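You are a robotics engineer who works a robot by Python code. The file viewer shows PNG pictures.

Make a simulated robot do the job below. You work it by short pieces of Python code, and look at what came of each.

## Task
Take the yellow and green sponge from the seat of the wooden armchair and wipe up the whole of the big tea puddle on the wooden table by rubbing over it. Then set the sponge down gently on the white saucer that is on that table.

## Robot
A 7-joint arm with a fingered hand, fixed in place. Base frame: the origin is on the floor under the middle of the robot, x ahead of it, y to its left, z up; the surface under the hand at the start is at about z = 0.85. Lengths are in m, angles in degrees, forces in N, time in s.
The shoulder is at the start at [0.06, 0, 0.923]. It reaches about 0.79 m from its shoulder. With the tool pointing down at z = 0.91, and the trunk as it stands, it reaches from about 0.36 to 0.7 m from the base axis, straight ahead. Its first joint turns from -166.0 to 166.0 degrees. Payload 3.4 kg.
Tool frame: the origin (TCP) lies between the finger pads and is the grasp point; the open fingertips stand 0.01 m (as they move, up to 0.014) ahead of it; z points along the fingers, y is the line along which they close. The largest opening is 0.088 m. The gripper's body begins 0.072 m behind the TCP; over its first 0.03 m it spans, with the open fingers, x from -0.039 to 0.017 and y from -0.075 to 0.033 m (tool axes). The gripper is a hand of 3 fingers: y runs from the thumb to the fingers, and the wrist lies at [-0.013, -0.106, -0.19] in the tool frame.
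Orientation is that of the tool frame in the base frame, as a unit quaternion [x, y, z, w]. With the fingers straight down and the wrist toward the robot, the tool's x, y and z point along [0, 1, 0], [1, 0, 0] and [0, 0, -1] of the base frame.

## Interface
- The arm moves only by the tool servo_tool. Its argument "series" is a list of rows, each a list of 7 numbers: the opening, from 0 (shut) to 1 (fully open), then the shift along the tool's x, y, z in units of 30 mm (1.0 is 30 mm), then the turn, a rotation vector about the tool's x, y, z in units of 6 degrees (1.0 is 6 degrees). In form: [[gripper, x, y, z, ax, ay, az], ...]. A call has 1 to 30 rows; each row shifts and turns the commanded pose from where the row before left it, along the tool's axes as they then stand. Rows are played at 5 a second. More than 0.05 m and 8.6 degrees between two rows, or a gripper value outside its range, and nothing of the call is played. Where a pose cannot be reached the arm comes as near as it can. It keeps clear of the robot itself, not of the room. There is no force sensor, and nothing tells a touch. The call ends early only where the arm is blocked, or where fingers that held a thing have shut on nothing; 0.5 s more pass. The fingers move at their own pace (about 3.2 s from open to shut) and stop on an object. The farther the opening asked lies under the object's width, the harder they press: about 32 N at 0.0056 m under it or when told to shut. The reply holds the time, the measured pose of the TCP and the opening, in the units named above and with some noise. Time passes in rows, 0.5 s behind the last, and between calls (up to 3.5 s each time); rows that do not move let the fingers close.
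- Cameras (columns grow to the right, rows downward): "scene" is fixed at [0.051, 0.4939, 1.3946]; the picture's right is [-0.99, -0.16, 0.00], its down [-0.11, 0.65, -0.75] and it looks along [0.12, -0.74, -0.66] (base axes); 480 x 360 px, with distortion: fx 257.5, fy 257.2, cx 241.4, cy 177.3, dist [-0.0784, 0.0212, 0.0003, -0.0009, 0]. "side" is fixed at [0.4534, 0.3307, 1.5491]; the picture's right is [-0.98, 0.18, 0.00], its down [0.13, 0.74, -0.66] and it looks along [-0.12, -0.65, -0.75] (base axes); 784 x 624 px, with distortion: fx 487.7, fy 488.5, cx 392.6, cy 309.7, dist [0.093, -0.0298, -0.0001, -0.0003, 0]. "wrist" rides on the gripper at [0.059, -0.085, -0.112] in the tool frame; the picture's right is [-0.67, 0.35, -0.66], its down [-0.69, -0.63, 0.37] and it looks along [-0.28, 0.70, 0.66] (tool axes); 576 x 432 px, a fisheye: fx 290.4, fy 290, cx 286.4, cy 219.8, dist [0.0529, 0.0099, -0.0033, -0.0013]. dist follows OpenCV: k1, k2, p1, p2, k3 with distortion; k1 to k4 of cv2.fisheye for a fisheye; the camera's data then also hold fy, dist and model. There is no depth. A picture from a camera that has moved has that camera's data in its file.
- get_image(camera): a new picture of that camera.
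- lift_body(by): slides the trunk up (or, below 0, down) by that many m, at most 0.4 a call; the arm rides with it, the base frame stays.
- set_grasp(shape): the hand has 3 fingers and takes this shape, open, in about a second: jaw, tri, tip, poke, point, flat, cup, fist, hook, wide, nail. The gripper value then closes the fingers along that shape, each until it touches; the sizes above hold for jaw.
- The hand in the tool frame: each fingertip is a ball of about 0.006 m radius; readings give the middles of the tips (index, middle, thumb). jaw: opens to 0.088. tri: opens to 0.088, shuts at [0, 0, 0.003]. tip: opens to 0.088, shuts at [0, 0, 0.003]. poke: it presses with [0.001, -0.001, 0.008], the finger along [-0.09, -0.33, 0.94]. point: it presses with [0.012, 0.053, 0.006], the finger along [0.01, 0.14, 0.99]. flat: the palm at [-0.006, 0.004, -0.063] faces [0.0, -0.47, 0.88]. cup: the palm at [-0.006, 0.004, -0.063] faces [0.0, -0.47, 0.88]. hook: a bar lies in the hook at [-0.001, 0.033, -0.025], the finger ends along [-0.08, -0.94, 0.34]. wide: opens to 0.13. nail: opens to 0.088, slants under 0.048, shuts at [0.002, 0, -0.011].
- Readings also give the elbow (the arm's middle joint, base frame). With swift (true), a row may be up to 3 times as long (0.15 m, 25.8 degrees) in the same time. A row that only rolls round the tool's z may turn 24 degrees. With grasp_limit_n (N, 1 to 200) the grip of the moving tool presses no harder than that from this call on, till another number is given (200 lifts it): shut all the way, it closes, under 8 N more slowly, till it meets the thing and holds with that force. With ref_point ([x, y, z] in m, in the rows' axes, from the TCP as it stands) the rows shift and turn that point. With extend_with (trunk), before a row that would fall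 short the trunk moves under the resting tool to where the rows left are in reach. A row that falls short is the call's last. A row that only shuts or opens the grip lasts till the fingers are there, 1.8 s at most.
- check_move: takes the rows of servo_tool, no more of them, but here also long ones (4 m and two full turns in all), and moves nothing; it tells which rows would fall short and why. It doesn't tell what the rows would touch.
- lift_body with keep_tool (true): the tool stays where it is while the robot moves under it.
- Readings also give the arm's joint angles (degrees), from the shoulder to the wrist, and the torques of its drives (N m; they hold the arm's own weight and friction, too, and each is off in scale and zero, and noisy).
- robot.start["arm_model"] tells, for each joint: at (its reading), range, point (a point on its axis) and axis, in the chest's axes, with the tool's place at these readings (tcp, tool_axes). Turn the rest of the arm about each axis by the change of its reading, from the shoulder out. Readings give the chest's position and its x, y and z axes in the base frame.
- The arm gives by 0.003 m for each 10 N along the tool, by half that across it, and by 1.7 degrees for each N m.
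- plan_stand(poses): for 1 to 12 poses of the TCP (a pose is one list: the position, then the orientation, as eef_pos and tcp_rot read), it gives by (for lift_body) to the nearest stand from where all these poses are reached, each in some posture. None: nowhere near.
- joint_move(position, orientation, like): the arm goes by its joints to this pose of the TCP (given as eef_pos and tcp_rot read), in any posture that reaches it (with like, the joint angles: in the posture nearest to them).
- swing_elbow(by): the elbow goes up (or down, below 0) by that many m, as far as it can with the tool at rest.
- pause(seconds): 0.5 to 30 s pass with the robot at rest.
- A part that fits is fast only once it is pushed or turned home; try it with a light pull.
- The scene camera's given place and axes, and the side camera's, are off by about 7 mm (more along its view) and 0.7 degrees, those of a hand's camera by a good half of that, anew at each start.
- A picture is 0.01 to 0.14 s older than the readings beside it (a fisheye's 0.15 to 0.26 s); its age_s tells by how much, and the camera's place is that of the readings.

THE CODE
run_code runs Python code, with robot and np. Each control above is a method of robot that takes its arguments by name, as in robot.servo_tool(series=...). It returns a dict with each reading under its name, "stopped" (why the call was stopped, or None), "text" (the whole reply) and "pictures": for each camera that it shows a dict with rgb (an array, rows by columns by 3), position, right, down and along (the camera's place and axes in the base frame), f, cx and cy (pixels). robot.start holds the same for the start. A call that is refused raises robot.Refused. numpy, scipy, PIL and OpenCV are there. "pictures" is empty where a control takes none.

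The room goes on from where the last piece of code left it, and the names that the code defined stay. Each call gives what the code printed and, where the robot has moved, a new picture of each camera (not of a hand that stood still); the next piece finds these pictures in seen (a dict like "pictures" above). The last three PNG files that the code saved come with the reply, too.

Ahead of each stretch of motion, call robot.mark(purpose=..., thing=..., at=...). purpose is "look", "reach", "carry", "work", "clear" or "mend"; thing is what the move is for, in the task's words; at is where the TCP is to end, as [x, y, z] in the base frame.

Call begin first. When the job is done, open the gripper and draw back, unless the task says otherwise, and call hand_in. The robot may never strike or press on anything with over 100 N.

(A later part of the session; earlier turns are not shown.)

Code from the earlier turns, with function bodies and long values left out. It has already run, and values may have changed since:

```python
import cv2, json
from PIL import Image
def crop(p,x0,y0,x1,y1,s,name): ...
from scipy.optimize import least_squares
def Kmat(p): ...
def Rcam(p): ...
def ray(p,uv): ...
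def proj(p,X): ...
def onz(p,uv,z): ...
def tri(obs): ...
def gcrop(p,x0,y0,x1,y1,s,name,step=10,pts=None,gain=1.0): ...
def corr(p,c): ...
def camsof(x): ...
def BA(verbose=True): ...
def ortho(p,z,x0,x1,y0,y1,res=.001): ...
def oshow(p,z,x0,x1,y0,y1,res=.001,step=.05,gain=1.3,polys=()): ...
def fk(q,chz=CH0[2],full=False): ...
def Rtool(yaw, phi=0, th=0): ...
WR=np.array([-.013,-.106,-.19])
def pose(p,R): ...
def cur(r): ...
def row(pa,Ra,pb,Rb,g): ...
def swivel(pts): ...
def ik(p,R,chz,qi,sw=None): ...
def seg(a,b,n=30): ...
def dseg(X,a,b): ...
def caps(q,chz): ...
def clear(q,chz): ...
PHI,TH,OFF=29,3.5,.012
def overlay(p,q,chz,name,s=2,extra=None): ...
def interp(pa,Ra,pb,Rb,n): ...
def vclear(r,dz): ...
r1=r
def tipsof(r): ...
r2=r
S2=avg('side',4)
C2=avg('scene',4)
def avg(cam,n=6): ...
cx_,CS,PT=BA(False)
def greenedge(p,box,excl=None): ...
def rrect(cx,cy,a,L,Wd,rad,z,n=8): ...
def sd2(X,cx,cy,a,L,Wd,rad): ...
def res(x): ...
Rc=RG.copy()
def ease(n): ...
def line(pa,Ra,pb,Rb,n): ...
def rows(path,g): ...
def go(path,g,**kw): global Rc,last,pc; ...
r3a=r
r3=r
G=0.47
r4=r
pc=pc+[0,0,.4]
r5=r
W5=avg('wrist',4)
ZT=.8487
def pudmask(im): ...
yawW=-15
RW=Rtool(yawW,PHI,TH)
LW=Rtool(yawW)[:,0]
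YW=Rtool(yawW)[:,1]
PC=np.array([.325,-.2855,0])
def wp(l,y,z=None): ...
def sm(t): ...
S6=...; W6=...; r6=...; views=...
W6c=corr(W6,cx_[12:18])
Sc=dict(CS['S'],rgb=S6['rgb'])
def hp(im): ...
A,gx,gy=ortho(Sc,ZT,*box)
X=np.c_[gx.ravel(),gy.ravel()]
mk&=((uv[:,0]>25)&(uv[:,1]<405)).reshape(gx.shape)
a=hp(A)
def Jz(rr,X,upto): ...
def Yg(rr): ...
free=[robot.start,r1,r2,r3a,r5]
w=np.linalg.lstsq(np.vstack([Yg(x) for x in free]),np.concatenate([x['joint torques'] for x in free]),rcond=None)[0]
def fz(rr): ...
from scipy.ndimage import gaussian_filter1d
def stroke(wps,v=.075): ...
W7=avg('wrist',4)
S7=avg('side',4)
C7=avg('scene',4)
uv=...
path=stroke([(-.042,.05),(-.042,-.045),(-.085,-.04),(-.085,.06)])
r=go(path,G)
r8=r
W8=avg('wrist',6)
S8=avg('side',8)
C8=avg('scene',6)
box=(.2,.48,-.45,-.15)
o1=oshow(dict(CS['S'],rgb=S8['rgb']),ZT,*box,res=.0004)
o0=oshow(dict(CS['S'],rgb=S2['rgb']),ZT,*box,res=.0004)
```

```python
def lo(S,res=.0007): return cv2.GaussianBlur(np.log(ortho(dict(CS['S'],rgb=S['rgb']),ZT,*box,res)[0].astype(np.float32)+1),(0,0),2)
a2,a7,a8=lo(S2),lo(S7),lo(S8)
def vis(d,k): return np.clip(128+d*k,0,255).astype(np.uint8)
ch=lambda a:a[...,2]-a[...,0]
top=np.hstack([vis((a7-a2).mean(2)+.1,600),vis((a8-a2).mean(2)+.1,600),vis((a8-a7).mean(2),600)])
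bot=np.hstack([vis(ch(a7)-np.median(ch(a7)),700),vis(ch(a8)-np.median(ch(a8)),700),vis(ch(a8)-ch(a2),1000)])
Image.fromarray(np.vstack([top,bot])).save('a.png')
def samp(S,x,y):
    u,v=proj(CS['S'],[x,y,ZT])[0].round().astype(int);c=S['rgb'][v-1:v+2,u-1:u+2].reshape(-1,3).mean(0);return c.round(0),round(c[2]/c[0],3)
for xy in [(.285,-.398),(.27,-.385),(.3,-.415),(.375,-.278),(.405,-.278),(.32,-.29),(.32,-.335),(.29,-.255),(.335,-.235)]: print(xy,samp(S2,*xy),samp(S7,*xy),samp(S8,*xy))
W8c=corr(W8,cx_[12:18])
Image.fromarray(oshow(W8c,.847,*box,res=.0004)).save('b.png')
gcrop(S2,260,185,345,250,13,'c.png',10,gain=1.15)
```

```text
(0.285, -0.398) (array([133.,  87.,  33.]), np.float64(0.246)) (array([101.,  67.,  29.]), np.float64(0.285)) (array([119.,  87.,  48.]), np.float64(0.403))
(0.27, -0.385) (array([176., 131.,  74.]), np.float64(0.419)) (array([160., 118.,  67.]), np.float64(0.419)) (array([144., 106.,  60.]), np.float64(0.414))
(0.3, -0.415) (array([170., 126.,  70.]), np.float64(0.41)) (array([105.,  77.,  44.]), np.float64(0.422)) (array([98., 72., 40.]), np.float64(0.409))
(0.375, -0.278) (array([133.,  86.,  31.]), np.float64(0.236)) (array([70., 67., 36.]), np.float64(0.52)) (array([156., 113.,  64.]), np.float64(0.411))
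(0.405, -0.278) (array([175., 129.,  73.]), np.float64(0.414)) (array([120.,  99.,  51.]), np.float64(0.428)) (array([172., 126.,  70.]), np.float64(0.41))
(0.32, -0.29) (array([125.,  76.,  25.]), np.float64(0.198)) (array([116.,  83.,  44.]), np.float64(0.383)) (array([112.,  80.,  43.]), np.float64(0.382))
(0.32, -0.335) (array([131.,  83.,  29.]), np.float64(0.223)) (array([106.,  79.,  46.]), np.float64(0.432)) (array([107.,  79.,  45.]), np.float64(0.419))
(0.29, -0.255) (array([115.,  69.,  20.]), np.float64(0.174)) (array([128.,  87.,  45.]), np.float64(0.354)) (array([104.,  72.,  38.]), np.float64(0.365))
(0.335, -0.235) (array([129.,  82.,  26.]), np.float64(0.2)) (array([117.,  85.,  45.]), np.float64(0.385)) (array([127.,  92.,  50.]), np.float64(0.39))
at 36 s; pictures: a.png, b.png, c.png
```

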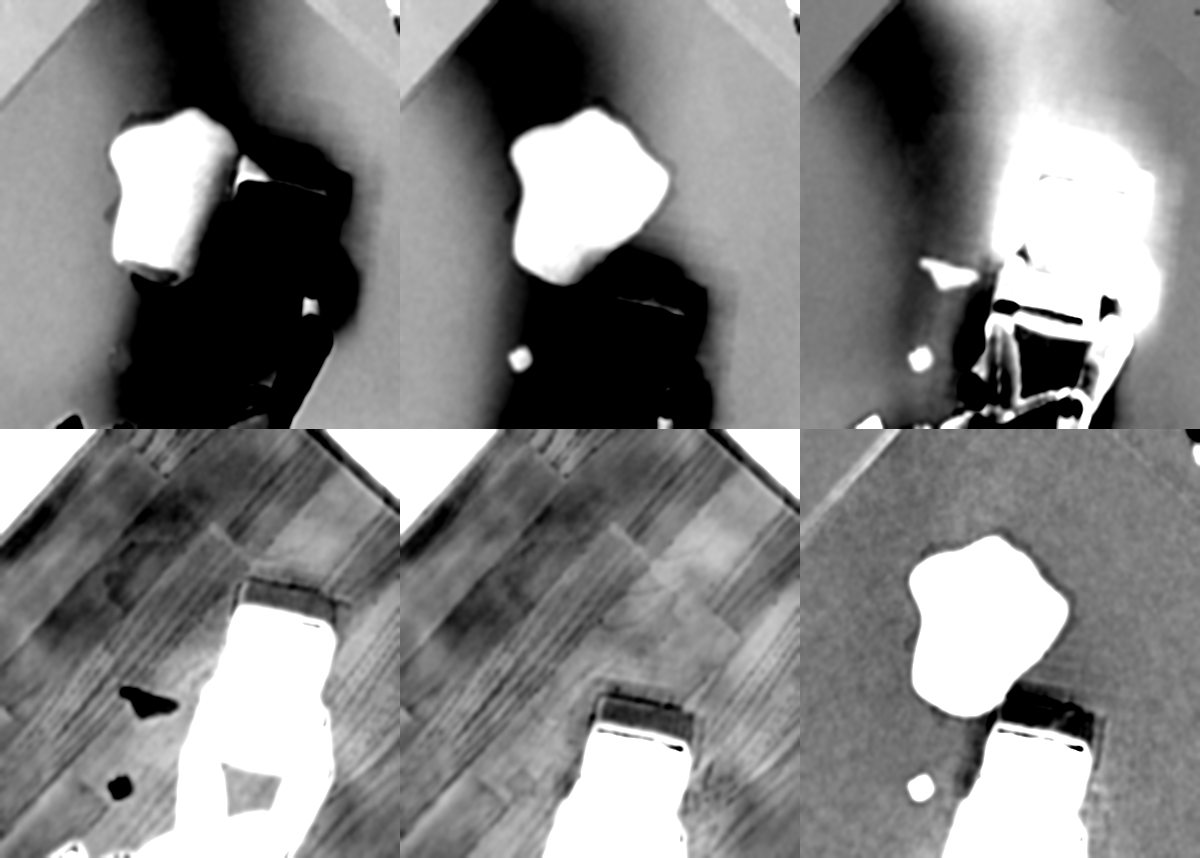

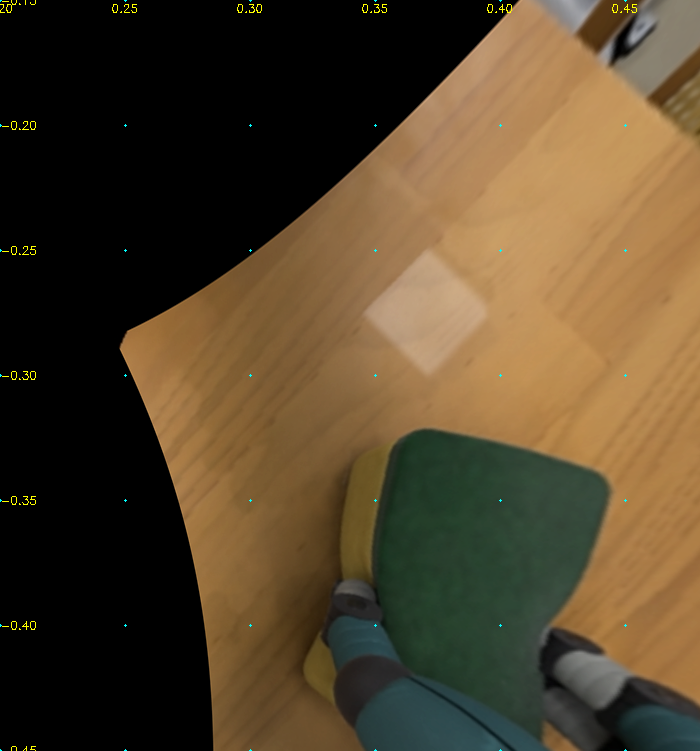

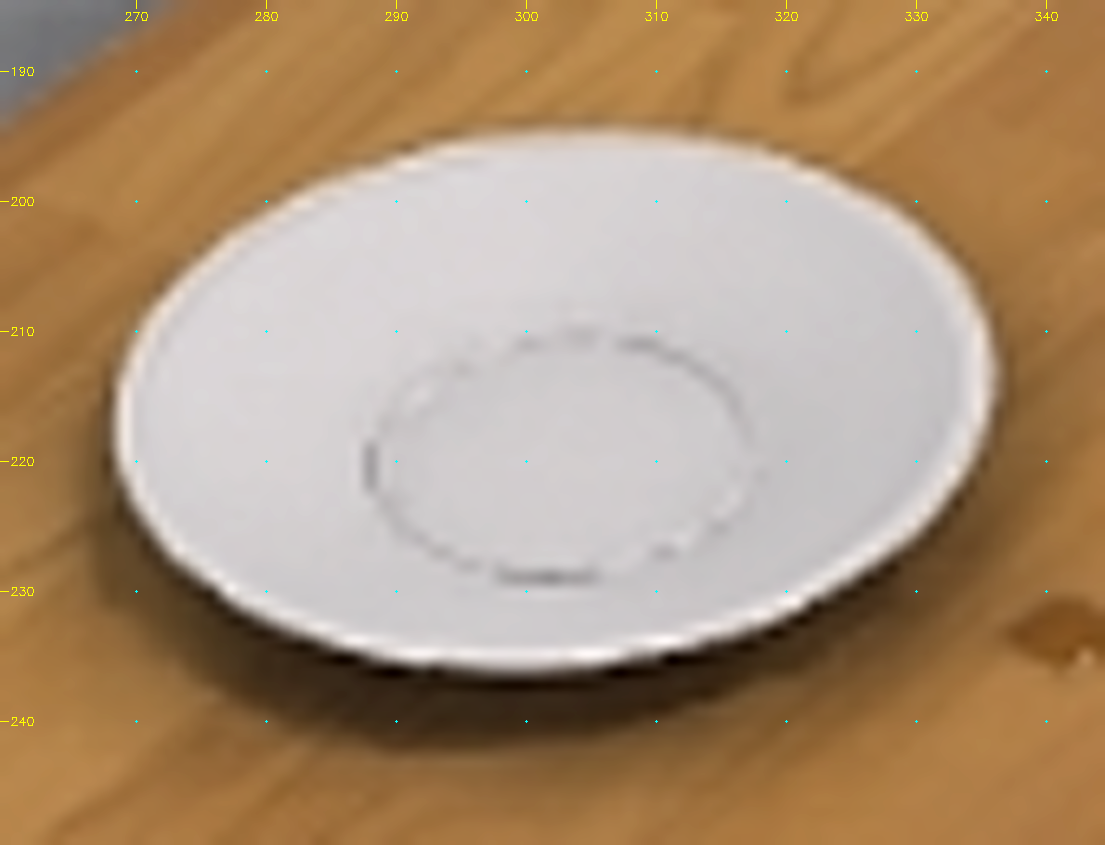

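```python
def whiteedge(p,box_):
    im=p['rgb'].astype(np.float32);x0,y0,x1,y1=box_;s=4
    c=cv2.resize(im[y0:y1,x0:x1],None,fx=s,fy=s,interpolation=cv2.INTER_CUBIC)[...,2]
    m=(c>(np.percentile(c,90)+np.percentile(c,20))/2).astype(np.uint8)
    ct=max(cv2.findContours(m,0,1)[0],key=cv2.contourArea)[:,0][::5];return (ct+.5)/s-.5+[x0,y0]
eS=whiteedge(S2,(264,190,340,242));eC=whiteedge(C2,(166,95,203,114));eW=whiteedge(W8,(410,155,530,235))
eW=eW[(eW[:,0]>422)&(eW[:,0]<516)&(eW[:,1]<164+(eW[:,0]-417)*.63-6)]
top=[];
for x in range(425,516,4):
    col=W8['rgb'][155:235,x,2].astype(float);i=np.argmax(col>110);top.append((x,155+i-1+(110-col[i-1])/(col[i]-col[i-1])))
eW=np.array(top)
VW=[(CS['S'],eS),(CS['C'],eC),(W8c,eW)];DD=[np.array([ray(c,u)[1] for u in e]) for c,e in VW]
def res(x):
    out=[]
    for (c,e),D in zip(VW,DD):
        t=(x[2]-c['position'][2])/D[:,2];X=c['position']+D*t[:,None];out.append((np.linalg.norm(X[:,:2]-x[:2],axis=1)-x[3])*1000)
    return np.concatenate(out)
s=least_squares(res,[.49,-.587,.867,.075],loss='soft_l1',x_scale=.001);SA=s.x;print(SA,np.std(s.fun))
an=np.linspace(0,6.28,50);gcrop(W8,390,140,550,260,7,'a.png',10,pts=proj(W8c,np.c_[SA[0]+SA[3]*np.cos(an),SA[1]+SA[3]*np.sin(an),an*0+SA[2]]),gain=1.3)
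for z in [.85,.853,.856,.859]: print(z,(onz(CS['S'],(304.3,210.3),z)+onz(CS['S'],(301.5,229),z))/2)
# sponge pose in the hand now
BW=np.c_[LW,YW,[0,0,1]]
for n,uv,z in [('sp3 top',(222,181),.847+.031),('sp2 bot',(165,291),.847),('sp1 bot',(312,358.5),.847)]: print(n,(onz(W8c,uv,z)-r8['eef_pos'])@BW)
for yw in [-85,-90,-95,-100,-105]:
    R=Rtool(yw,PHI,TH);p=np.r_[SA[:2],.882]-Rtool(yw)[:,0]*.0125;Wp=p+R@WR;print(yw,p,Wp,np.hypot(Wp[0]-.0605,Wp[1]))
```

```text
[ 0.4881 -0.5849  0.8723  0.0744] 41.31970315911198
0.85 [ 0.4895 -0.596   0.85  ]
0.853 [ 0.4893 -0.592   0.853 ]
0.856 [ 0.4892 -0.588   0.856 ]
0.859 [ 0.489  -0.5841  0.859 ]
sp3 top [0.0559 0.0343 0.011 ]
sp2 bot [ 0.0517 -0.0307 -0.02  ]
sp1 bot [-0.0338 -0.0278 -0.02  ]
-85 [ 0.4756 -0.586   0.882 ] [ 0.3625 -0.4799  1.0351] 0.5670008628989367
-90 [ 0.4756 -0.5849  0.882 ] [ 0.3721 -0.4693  1.0351] 0.5633703347668308
-95 [ 0.4756 -0.5838  0.882 ] [ 0.3826 -0.4597  1.0351] 0.561307421827426
-100 [ 0.4758 -0.5827  0.882 ] [ 0.3939 -0.451   1.0351] 0.5608451649906785
-105 [ 0.476  -0.5817  0.882 ] [ 0.406  -0.4433  1.0351] 0.5619910264167027
at 36 s; pictures: a.png
```

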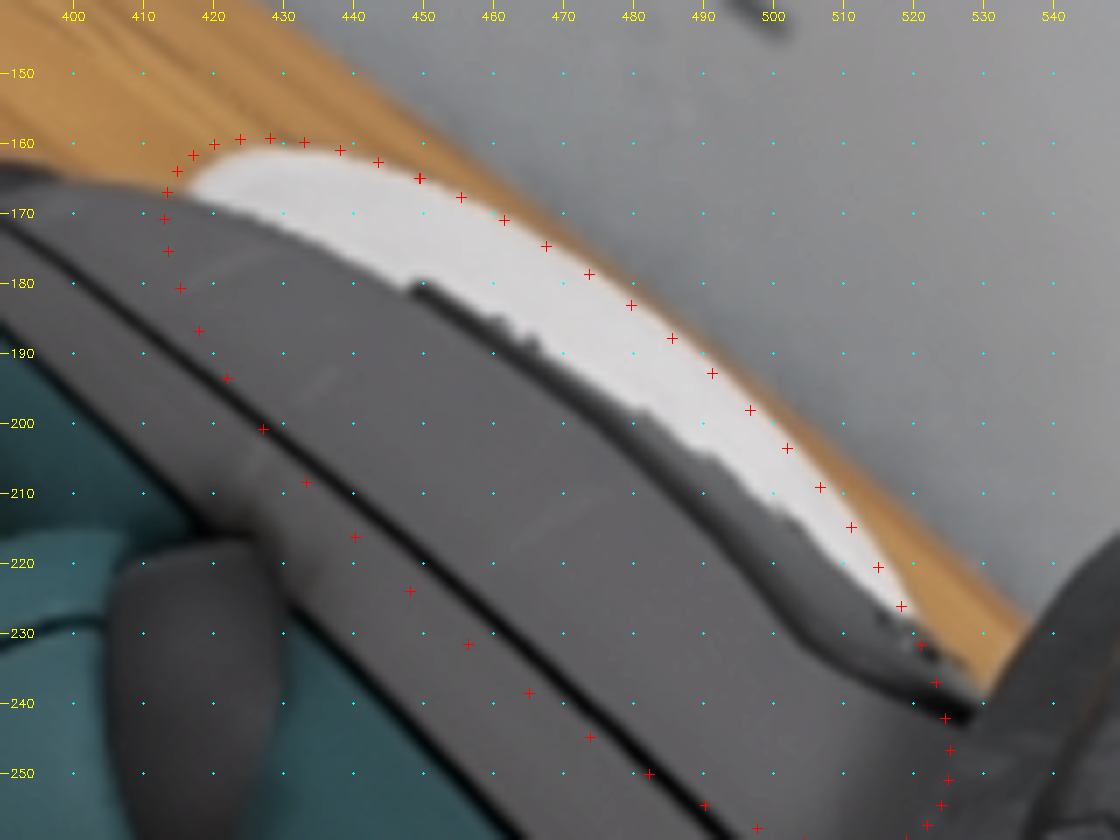

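```python
VW=[(CS['S'],eS),(W8c,eW)];DD=[np.array([ray(c,u)[1] for u in e]) for c,e in VW]
s=least_squares(res,[.49,-.587,.867,.075],loss='soft_l1',x_scale=.001);SA=s.x;print(SA,np.std(s.fun))
yawP=-95;RP=Rtool(yawP,PHI,TH);LP=Rtool(yawP)[:,0];YP=Rtool(yawP)[:,1]
pH=np.r_[SA[:2],.908]-LP*.0115-YP*.001
def carry(p0,N=14): return [(p0+(pH-p0)*np.array([sm(i/N),sm(i/N),sm((i-4)/(N-4))]),Rtool(yawW+(yawP-yawW)*sm(i/N),PHI,TH)) for i in range(1,N+1)]
qq=np.array(r8['joint angles'])
for p,R in carry(pc+[0,0,.09],16):
    qq,e=ik(p,R,1.0216,qq);pts=fk(qq,1.0216,True)[2];print(p,qq.round(0),round(e,1),pts[3],round(np.linalg.norm(pts[5]-pts[1]),4))
```

```text
[ 0.4855 -0.5108  0.9275  0.0684] 9.599329700083397
[ 0.359  -0.3958  0.9557] [ 40.  50. -51.  74.  84.  91. -73.] 0.0 [ 0.2053 -0.1582  1.1729] 0.4979
[ 0.3623 -0.3991  0.9557] [ 40.  50. -51.  75.  85.  89. -72.] 0.0 [ 0.2062 -0.1561  1.1741] 0.496
[ 0.3676 -0.4043  0.9557] [ 38.  49. -52.  76.  86.  86. -70.] 0.0 [ 0.2077 -0.1525  1.1762] 0.4928
[ 0.3749 -0.4114  0.9557] [ 37.  48. -52.  78.  87.  82. -67.] 0.0 [ 0.2101 -0.1475  1.1788] 0.4886
[ 0.3837 -0.4201  0.9549] [ 35.  48. -53.  80.  89.  77. -63.] 0.0 [ 0.2135 -0.141   1.1814] 0.4835
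[ 0.3937 -0.4299  0.9525] [ 32.  47. -54.  82.  91.  71. -59.] 0.0 [ 0.2182 -0.1335  1.1831] 0.4782
[ 0.4046 -0.4406  0.9487] [ 29.  47. -55.  83.  93.  64. -55.] 0.0 [ 0.2242 -0.1255  1.1835] 0.4734
[ 0.416  -0.4517  0.9438] [ 26.  48. -56.  84.  94.  57. -49.] 0.0 [ 0.2315 -0.1175  1.1819] 0.4701
[ 0.4273 -0.4629  0.938 ] [ 24.  49. -56.  85.  95.  50. -43.] 0.0 [ 0.2399 -0.1102  1.1778] 0.4694
[ 0.4382 -0.4736  0.9319] [ 21.  51. -57.  84.  95.  43. -35.] 0.0 [ 0.2492 -0.1039  1.1709] 0.4716
[ 0.4483 -0.4834  0.9257] [ 19.  54. -59.  82.  94.  38. -26.] 0.0 [ 0.259  -0.0989  1.1612] 0.4764
[ 0.4571 -0.4921  0.9199] [ 17.  57. -60.  80.  91.  34. -15.] 0.0 [ 0.2688 -0.0951  1.1489] 0.4832
[ 0.4643 -0.4992  0.915 ] [ 15.  61. -63.  77.  87.  32.  -5.] 0.0 [ 0.2776 -0.0924  1.1353] 0.4905
[ 0.4697 -0.5044  0.9112] [ 15.  64. -65.  74.  84.  31.   5.] 0.0 [ 0.2842 -0.091   1.1229] 0.497
[ 0.473  -0.5077  0.9088] [ 14.  66. -67.  73.  82.  31.  11.] 0.0 [ 0.288  -0.0905  1.1144] 0.5015
[ 0.4741 -0.5088  0.908 ] [ 14.  67. -67.  72.  81.  31.  13.] 0.0 [ 0.2892 -0.0905  1.1114] 0.5031
at 36 s; pictures: none, as the robot has not moved
```

```python
top=[]
for x in range(420,518,3):
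    col=W8['rgb'][155:235,x,2].astype(float);i=np.argmax(col>150)
    while col[i-1]>110:i-=1
    top.append((x,155+i-1+(110-col[i-1])/(col[i]-col[i-1])))
eW=np.array(top);print(eW[::4])
eC2=eC[(eC[:,1]>96)&(np.hypot((eC[:,0]-183.7)/17.5,(eC[:,1]-103.6)/8.3)<1.06)]
for VW in ([(CS['S'],eS),(CS['C'],eC2)],[(CS['S'],eS),(W8c,eW)]):
    DD=[np.array([ray(c,u)[1] for u in e]) for c,e in VW]
    s=least_squares(res,[.49,-.587,.867,.075],loss='soft_l1',x_scale=.001);SA=s.x;print(SA,np.std(s.fun))
pH=np.r_[SA[:2],.908]-LP*.0115-YP*.001
qq=np.array(r8['joint angles'])
for p,R in carry(pc+[0,0,.09],16)+[(pH-[0,0,.015],RP),(pH-[0,0,.03],RP)]:
    qq,e=ik(p,R,1.0216,qq);pts=fk(qq,1.0216,True)[2];print(p,qq.round(0),round(e,1),pts[3],round(np.linalg.norm(pts[5]-pts[1]),4))
```

```text
[[420.     163.2333]
 [432.     160.9091]
 [444.     162.9737]
 [456.     167.697 ]
 [468.     174.3023]
 [480.     182.1935]
 [492.     191.7241]
 [504.     203.8276]
 [516.     219.3214]]
[ 0.4886 -0.5899  0.8689  0.0748] 0.6195665373132568
[ 0.4883 -0.5842  0.8732  0.0743] 1.4063919762211867
[ 0.359  -0.3965  0.9557] [ 40.  50. -51.  74.  84.  91. -73.] 0.0 [ 0.2052 -0.1588  1.1723] 0.4986
[ 0.3624 -0.4019  0.9557] [ 40.  50. -51.  74.  85.  89. -72.] 0.0 [ 0.2057 -0.1585  1.1721] 0.4986
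[ 0.3679 -0.4105  0.9557] [ 40.  50. -51.  74.  86.  87. -69.] 0.0 [ 0.2067 -0.1579  1.1718] 0.4986
[ 0.3753 -0.4222  0.9557] [ 39.  50. -52.  74.  88.  83. -66.] 0.0 [ 0.2086 -0.1567  1.1712] 0.4987
[ 0.3843 -0.4364  0.9549] [ 38.  51. -52.  74.  90.  78. -61.] 0.0 [ 0.2115 -0.155   1.17  ] 0.4988
[ 0.3946 -0.4526  0.9525] [ 37.  51. -53.  74.  91.  73. -57.] 0.0 [ 0.2158 -0.1529  1.1676] 0.4992
[ 0.4058 -0.4702  0.9487] [ 36.  53. -53.  73.  93.  66. -51.] 0.0 [ 0.2216 -0.1507  1.1636] 0.5005
[ 0.4174 -0.4885  0.9438] [ 34.  54. -54.  72.  94.  60. -44.] 0.0 [ 0.2285 -0.1488  1.1573] 0.5035
[ 0.429  -0.5068  0.938 ] [ 33.  57. -55.  70.  94.  53. -37.] 0.0 [ 0.2362 -0.1478  1.1482] 0.5087
[ 0.4402 -0.5244  0.9319] [ 32.  60. -56.  66.  93.  47. -27.] 0.0 [ 0.244  -0.1481  1.1361] 0.5162
[ 0.4505 -0.5406  0.9257] [ 31.  64. -59.  62.  91.  43. -16.] 0.0 [ 0.2511 -0.15    1.1211] 0.5257
[ 0.4595 -0.5548  0.9199] [ 31.  68. -62.  56.  87.  40.  -4.] 0.0 [ 0.2561 -0.1538  1.104 ] 0.5362
[ 0.4669 -0.5664  0.915 ] [ 32.  72. -65.  50.  84.  39.   9.] 0.0 [ 0.2578 -0.1596  1.0869] 0.5465
[ 0.4724 -0.5751  0.9112] [ 33.  76. -69.  44.  80.  39.  20.] 0.0 [ 0.2562 -0.1666  1.0728] 0.5551
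[ 0.4758 -0.5804  0.9088] [ 34.  78. -71.  40.  78.  39.  27.] 0.0 [ 0.253  -0.1729  1.0636] 0.5608
[ 0.4769 -0.5822  0.908 ] [ 35.  79. -72.  38.  77.  40.  30.] 0.0 [ 0.2513 -0.1755  1.0604] 0.5628
[ 0.4769 -0.5822  0.893 ] [ 35.  80. -71.  38.  78.  38.  29.] 0.0 [ 0.2529 -0.1748  1.0547] 0.562
[ 0.4769 -0.5822  0.878 ] [ 35.  82. -70.  39.  78.  36.  28.] 0.0 [ 0.2539 -0.1748  1.0486] 0.5615
at 36 s; pictures: none, as the robot has not moved
```

```python
SC=np.array([.4885,-.587]);pH=np.r_[SC,.903]-LP*.0115-YP*.001
robot.mark(purpose='carry',thing='yellow and green sponge',at=[float(pH[0]),float(pH[1]),.882])
r=robot.lift_body(by=.09);print(r['text']);pc=pc+[0,0,.09];r9=r
path=carry(pc,16)
ck=robot.check_move(series=rows(path+[(pH-[0,0,.025],RP)],G));print(ck['text'])
if ck['text'].startswith('every row') and not r['stopped']:
    r=go(path,G);print(fz(r))
r10=r;W10=avg('wrist',6);S10=avg('side',6);C10=avg('scene',6);views(W10,S10,C10)
```

```text
time_s: 37.6
eef_pos: [0.3569, -0.395, 0.9561]
tcp_rot: [0.764, 0.594, 0.217, -0.129]
width: 0.0391
shape: jaw
fingertips: [[0.0042, 0.0262, 0.0035], [-0.0081, 0.027, 0.0041], [0.0, -0.0261, 0.0034]]
joint angles: [39.8, 50.5, -51.8, 74.0, 84.9, 91.8, -73.8]
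joint torques: [0.08, -11.04, -3.1, -3.27, 0.49, 0.34, 0.07]
elbow: [0.2079, -0.1587, 1.1722]
trunk travel left (down, up): [-0.496, 0.094]
chest position: [-0.001, 0.0002, 1.0215]
chest axes: [[1.0, 0.0, 0.0004], [0.0, 1.0, 0.0003], [-0.0004, -0.0003, 1.0]]
every row is in reach
fingertips at the last pose, as now bent (base frame): [[0.481, -0.611, 0.88], [0.468, -0.611, 0.873], [0.48, -0.559, 0.875]]
time_s: 41.7
eef_pos: [0.4761, -0.5852, 0.9013]
tcp_rot: [0.967, -0.033, 0.248, 0.04]
width: 0.0391
shape: jaw
fingertips: [[0.0042, 0.0262, 0.0035], [-0.0081, 0.027, 0.0041], [0.0, -0.0261, 0.0034]]
joint angles: [36.6, 79.5, -70.4, 35.8, 75.5, 39.2, 30.1]
joint torques: [-0.01, -13.99, -3.44, -1.74, 0.11, -0.64, 0.03]
elbow: [0.246, -0.1794, 1.0564]
joints allow a turn about the tool's z of: [0.0, -60.0]
trunk travel left (down, up): [-0.496, 0.094]
chest position: [-0.0007, 0.0001, 1.0215]
chest axes: [[1.0, 0.0, 0.0001], [0.0, 1.0, 0.0004], [-0.0001, -0.0004, 1.0]]
cmd [ 0.4771 -0.585   0.903 ] err [-0.001  -0.0002 -0.0017]
(np.float64(-0.36868167866350327), array([-0.0187, -0.4245, -0.0041,  0.1799,  0.0426, -0.0373,  0.03  ]))
at 42 s; pictures: scene, wrist, side, a.png, b.png, c.png
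```

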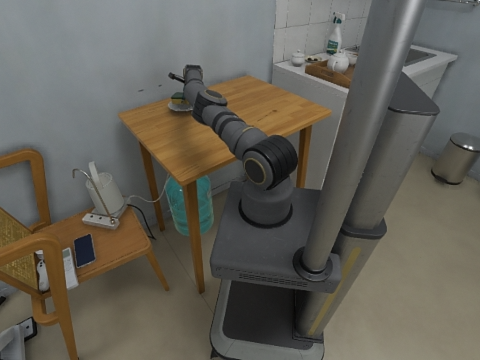

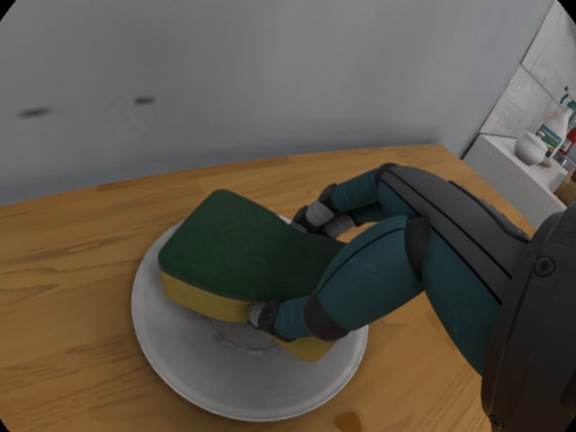

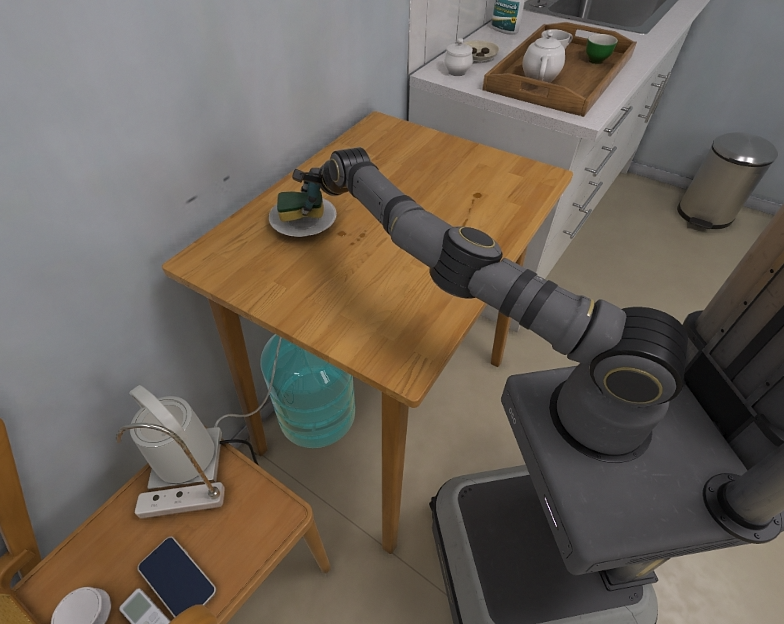

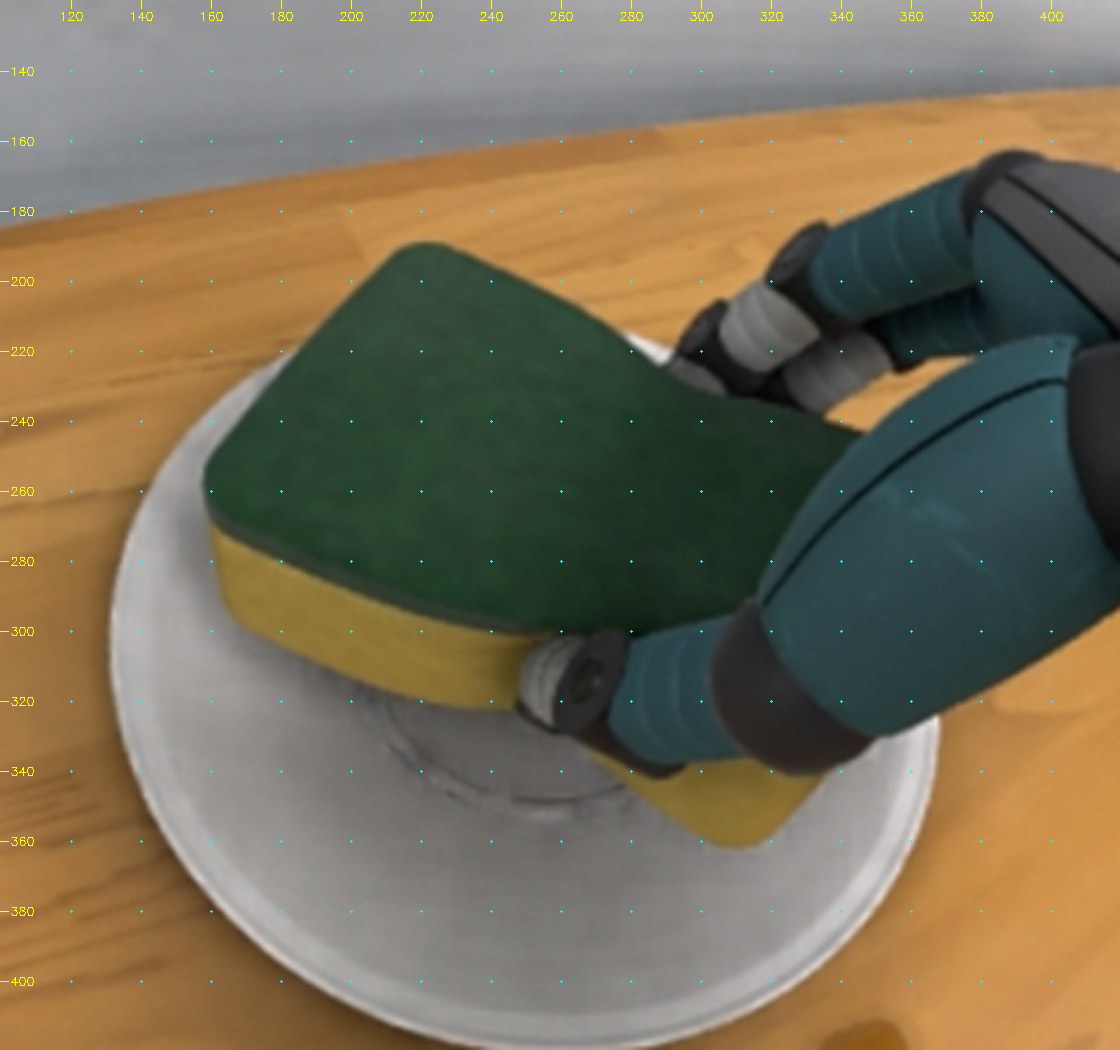

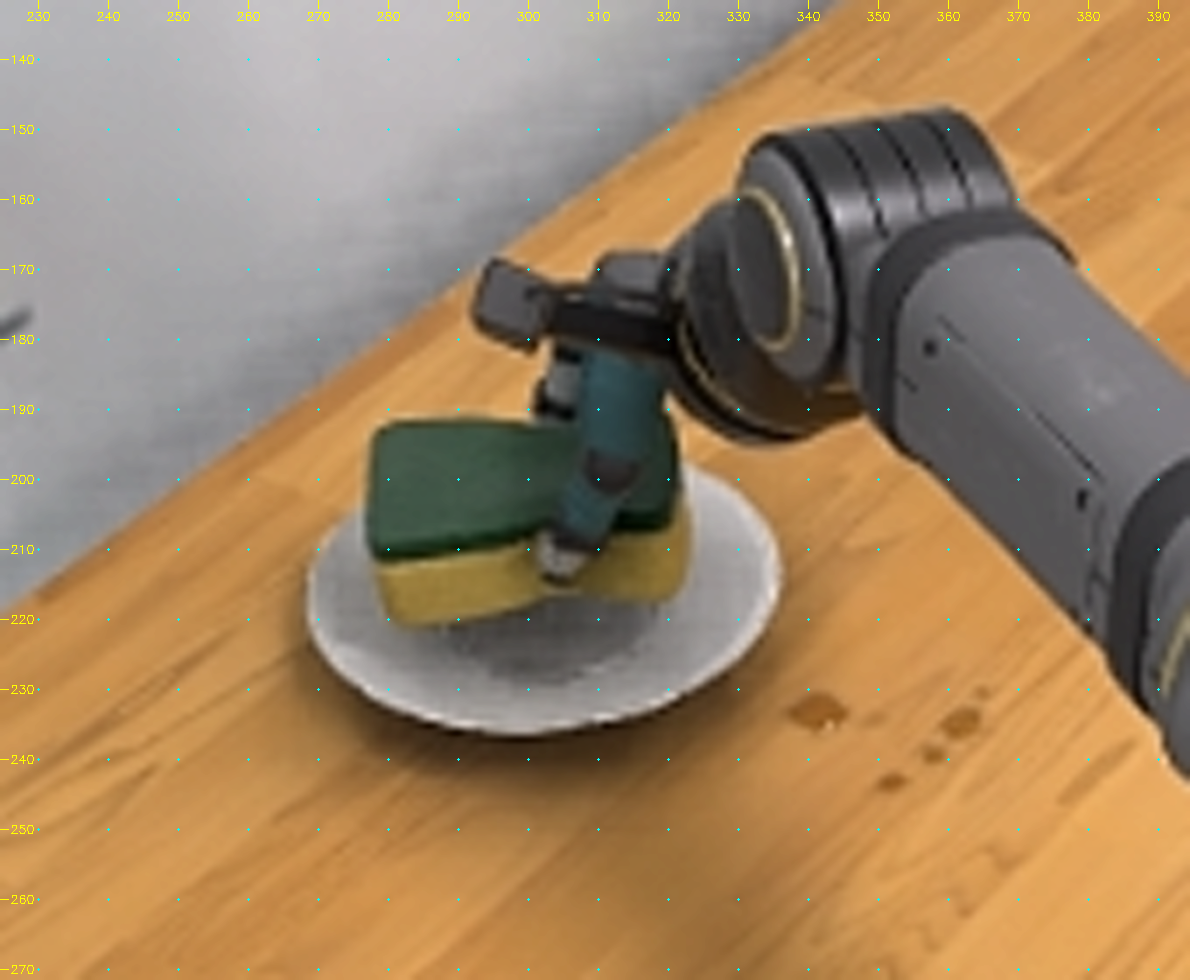

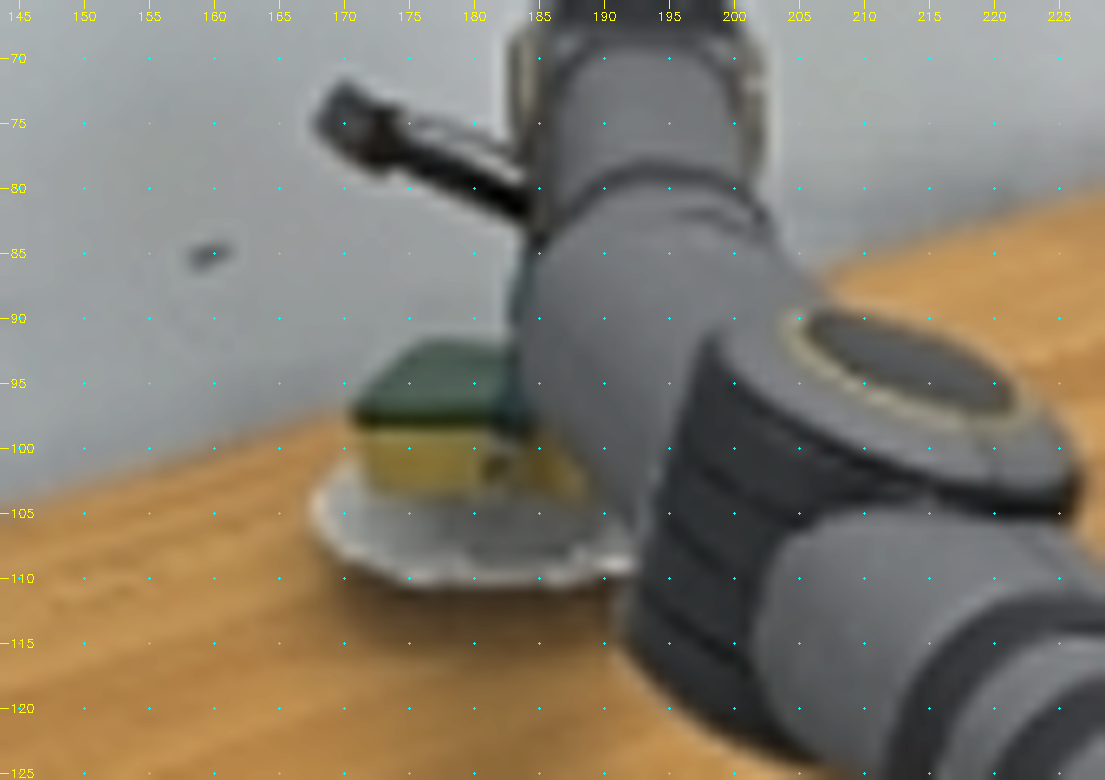

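```python
W10c=corr(W10,cx_[12:18]);im=W10['rgb'].astype(np.float32)
from scipy.ndimage import map_coordinates
pts=[]
for a in np.radians(np.arange(8,228,5)):
    t=np.arange(150,80,-.25);u=250+t*np.cos(a);v=315+t*np.sin(a);ok=v<430;u,v=u[ok],v[ok]
    rb=map_coordinates(im[...,2],[v,u],order=1)/map_coordinates(im[...,0],[v,u],order=1);i=np.argmax(rb>.7);pts.append((u[i],v[i]))
eW=np.array(pts);VW=[(CS['S'],eS[::3]),(W10c,eW)];DD=[np.array([ray(c,u)[1] for u in e]) for c,e in VW]
s=least_squares(res,[.49,-.587,.867,.075],loss='soft_l1',x_scale=.001);SA=s.x;print('both',SA,np.std(s.fun))
VW=VW[1:];DD=DD[1:]
s=least_squares(lambda x:res(np.r_[x,.0745]),[.49,-.587,.867],loss='soft_l1',x_scale=.001);print('wrist only',s.x,np.std(s.fun))
BP=np.c_[LP,YP,[0,0,1]];p10=np.array(r10['eef_pos'])
for n,o in {'sp3 top':[(221,188.8),(278.3,192.5)],'sp2 bnd':[(161,270),(278.3,211.3)],'sp2 bot':[(165.5,295.5),(281,220.7)],'sp1 bot':[(312,362),(321.3,216.5)],'drop':[(348,424),(341.3,233.2)]}.items():
    X,e=tri(list(zip([W10c,CS['S']],o)));print(n,X,(X-p10)@BP,np.round(e,4))
for z in [.851,.854,.857]: print(z,[round(float(np.linalg.norm(onz(W10c,uv,z)[:2]-SA[:2])),4) for uv in [(210,322),(223,338),(245,347.5),(265,348),(278,345)]],(onz(CS['S'],(304.3,210.3),z)+onz(CS['S'],(301.5,229),z))/2)
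print(np.linalg.norm(onz(CS['S'],(288,220.3),.854)-onz(CS['S'],(317.7,219),.854))/2)
Image.fromarray(oshow(dict(CS['S'],rgb=S10['rgb']),ZT,.18,.58,-.55,-.12,res=.0004)).save('a.png')
```

```text
both [ 0.4868 -0.588   0.8702  0.0746] 1.1456072305543206
wrist only [ 0.4853 -0.5879  0.8716] 0.09938245700774886
sp3 top [ 0.5342 -0.6342  0.8997] [ 0.0621  0.0437 -0.0016] [0.0013 0.0013]
sp2 bnd [ 0.5345 -0.5594  0.9035] [ 0.0559 -0.0307  0.0022] [0.0024 0.0024]
sp2 bot [ 0.533  -0.559   0.8793] [ 0.0544 -0.0311 -0.022 ] [0.0021 0.0021]
sp1 bot [ 0.4474 -0.5507  0.8875] [-0.0316 -0.0319 -0.0138] [0.0002 0.0002]
drop [ 0.4074 -0.5332  0.851 ] [-0.073  -0.0458 -0.0503] [0.0014 0.0014]
0.851 [0.0285, 0.0286, 0.0287, 0.0298, 0.0315] [ 0.4894 -0.5946  0.851 ]
0.854 [0.0292, 0.0297, 0.0298, 0.0306, 0.032] [ 0.4893 -0.5907  0.854 ]
0.857 [0.03, 0.0308, 0.0309, 0.0314, 0.0325] [ 0.4891 -0.5867  0.857 ]
0.03335805064496006
at 42 s; pictures: a.png
```

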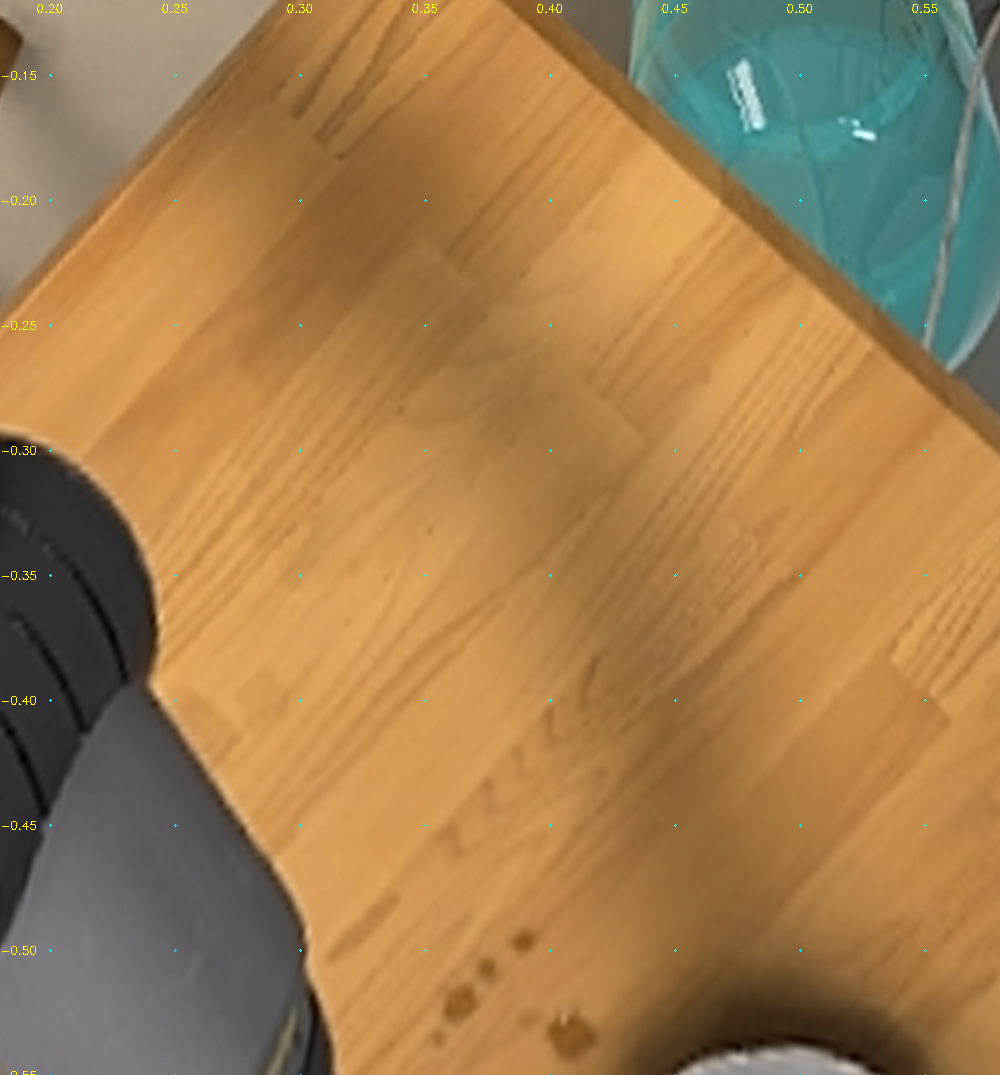

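```python
pD=pc+[-.0012,-.0012,-.0195]
robot.mark(purpose='carry',thing='yellow and green sponge',at=[float(v) for v in pD])
r=go(line(pc,Rc,pD,RP,6),G);print(fz(r))
r11=r;W11=avg('wrist',4);S11=avg('side',4);C11=avg('scene',4);views(W11,S11,C11)
```

```text
time_s: 43.3
eef_pos: [0.4759, -0.5848, 0.8845]
tcp_rot: [0.967, -0.033, 0.248, 0.04]
width: 0.0391
shape: jaw
fingertips: [[0.0042, 0.0262, 0.0035], [-0.0081, 0.027, 0.0041], [0.0, -0.0261, 0.0034]]
joint angles: [36.1, 80.6, -68.9, 37.4, 76.1, 37.1, 28.6]
joint torques: [0.15, -13.42, -3.42, -1.68, 0.12, -0.71, 0.0]
elbow: [0.2481, -0.1768, 1.0509]
joints allow a turn about the tool's z of: [0.0, 0.0]
trunk travel left (down, up): [-0.496, 0.094]
chest position: [-0.0007, 0.0001, 1.0215]
chest axes: [[1.0, 0.0, 0.0001], [0.0, 1.0, 0.0004], [-0.0001, -0.0004, 1.0]]
cmd [ 0.4759 -0.5862  0.8835] err [-0.      0.0014  0.001 ]
(np.float64(-0.07505016987706482), array([ 0.1413,  0.1205,  0.1013,  0.2996,  0.0464, -0.1115,  0.    ]))
at 43 s; pictures: scene, wrist, side, a.png, b.png, c.png
```

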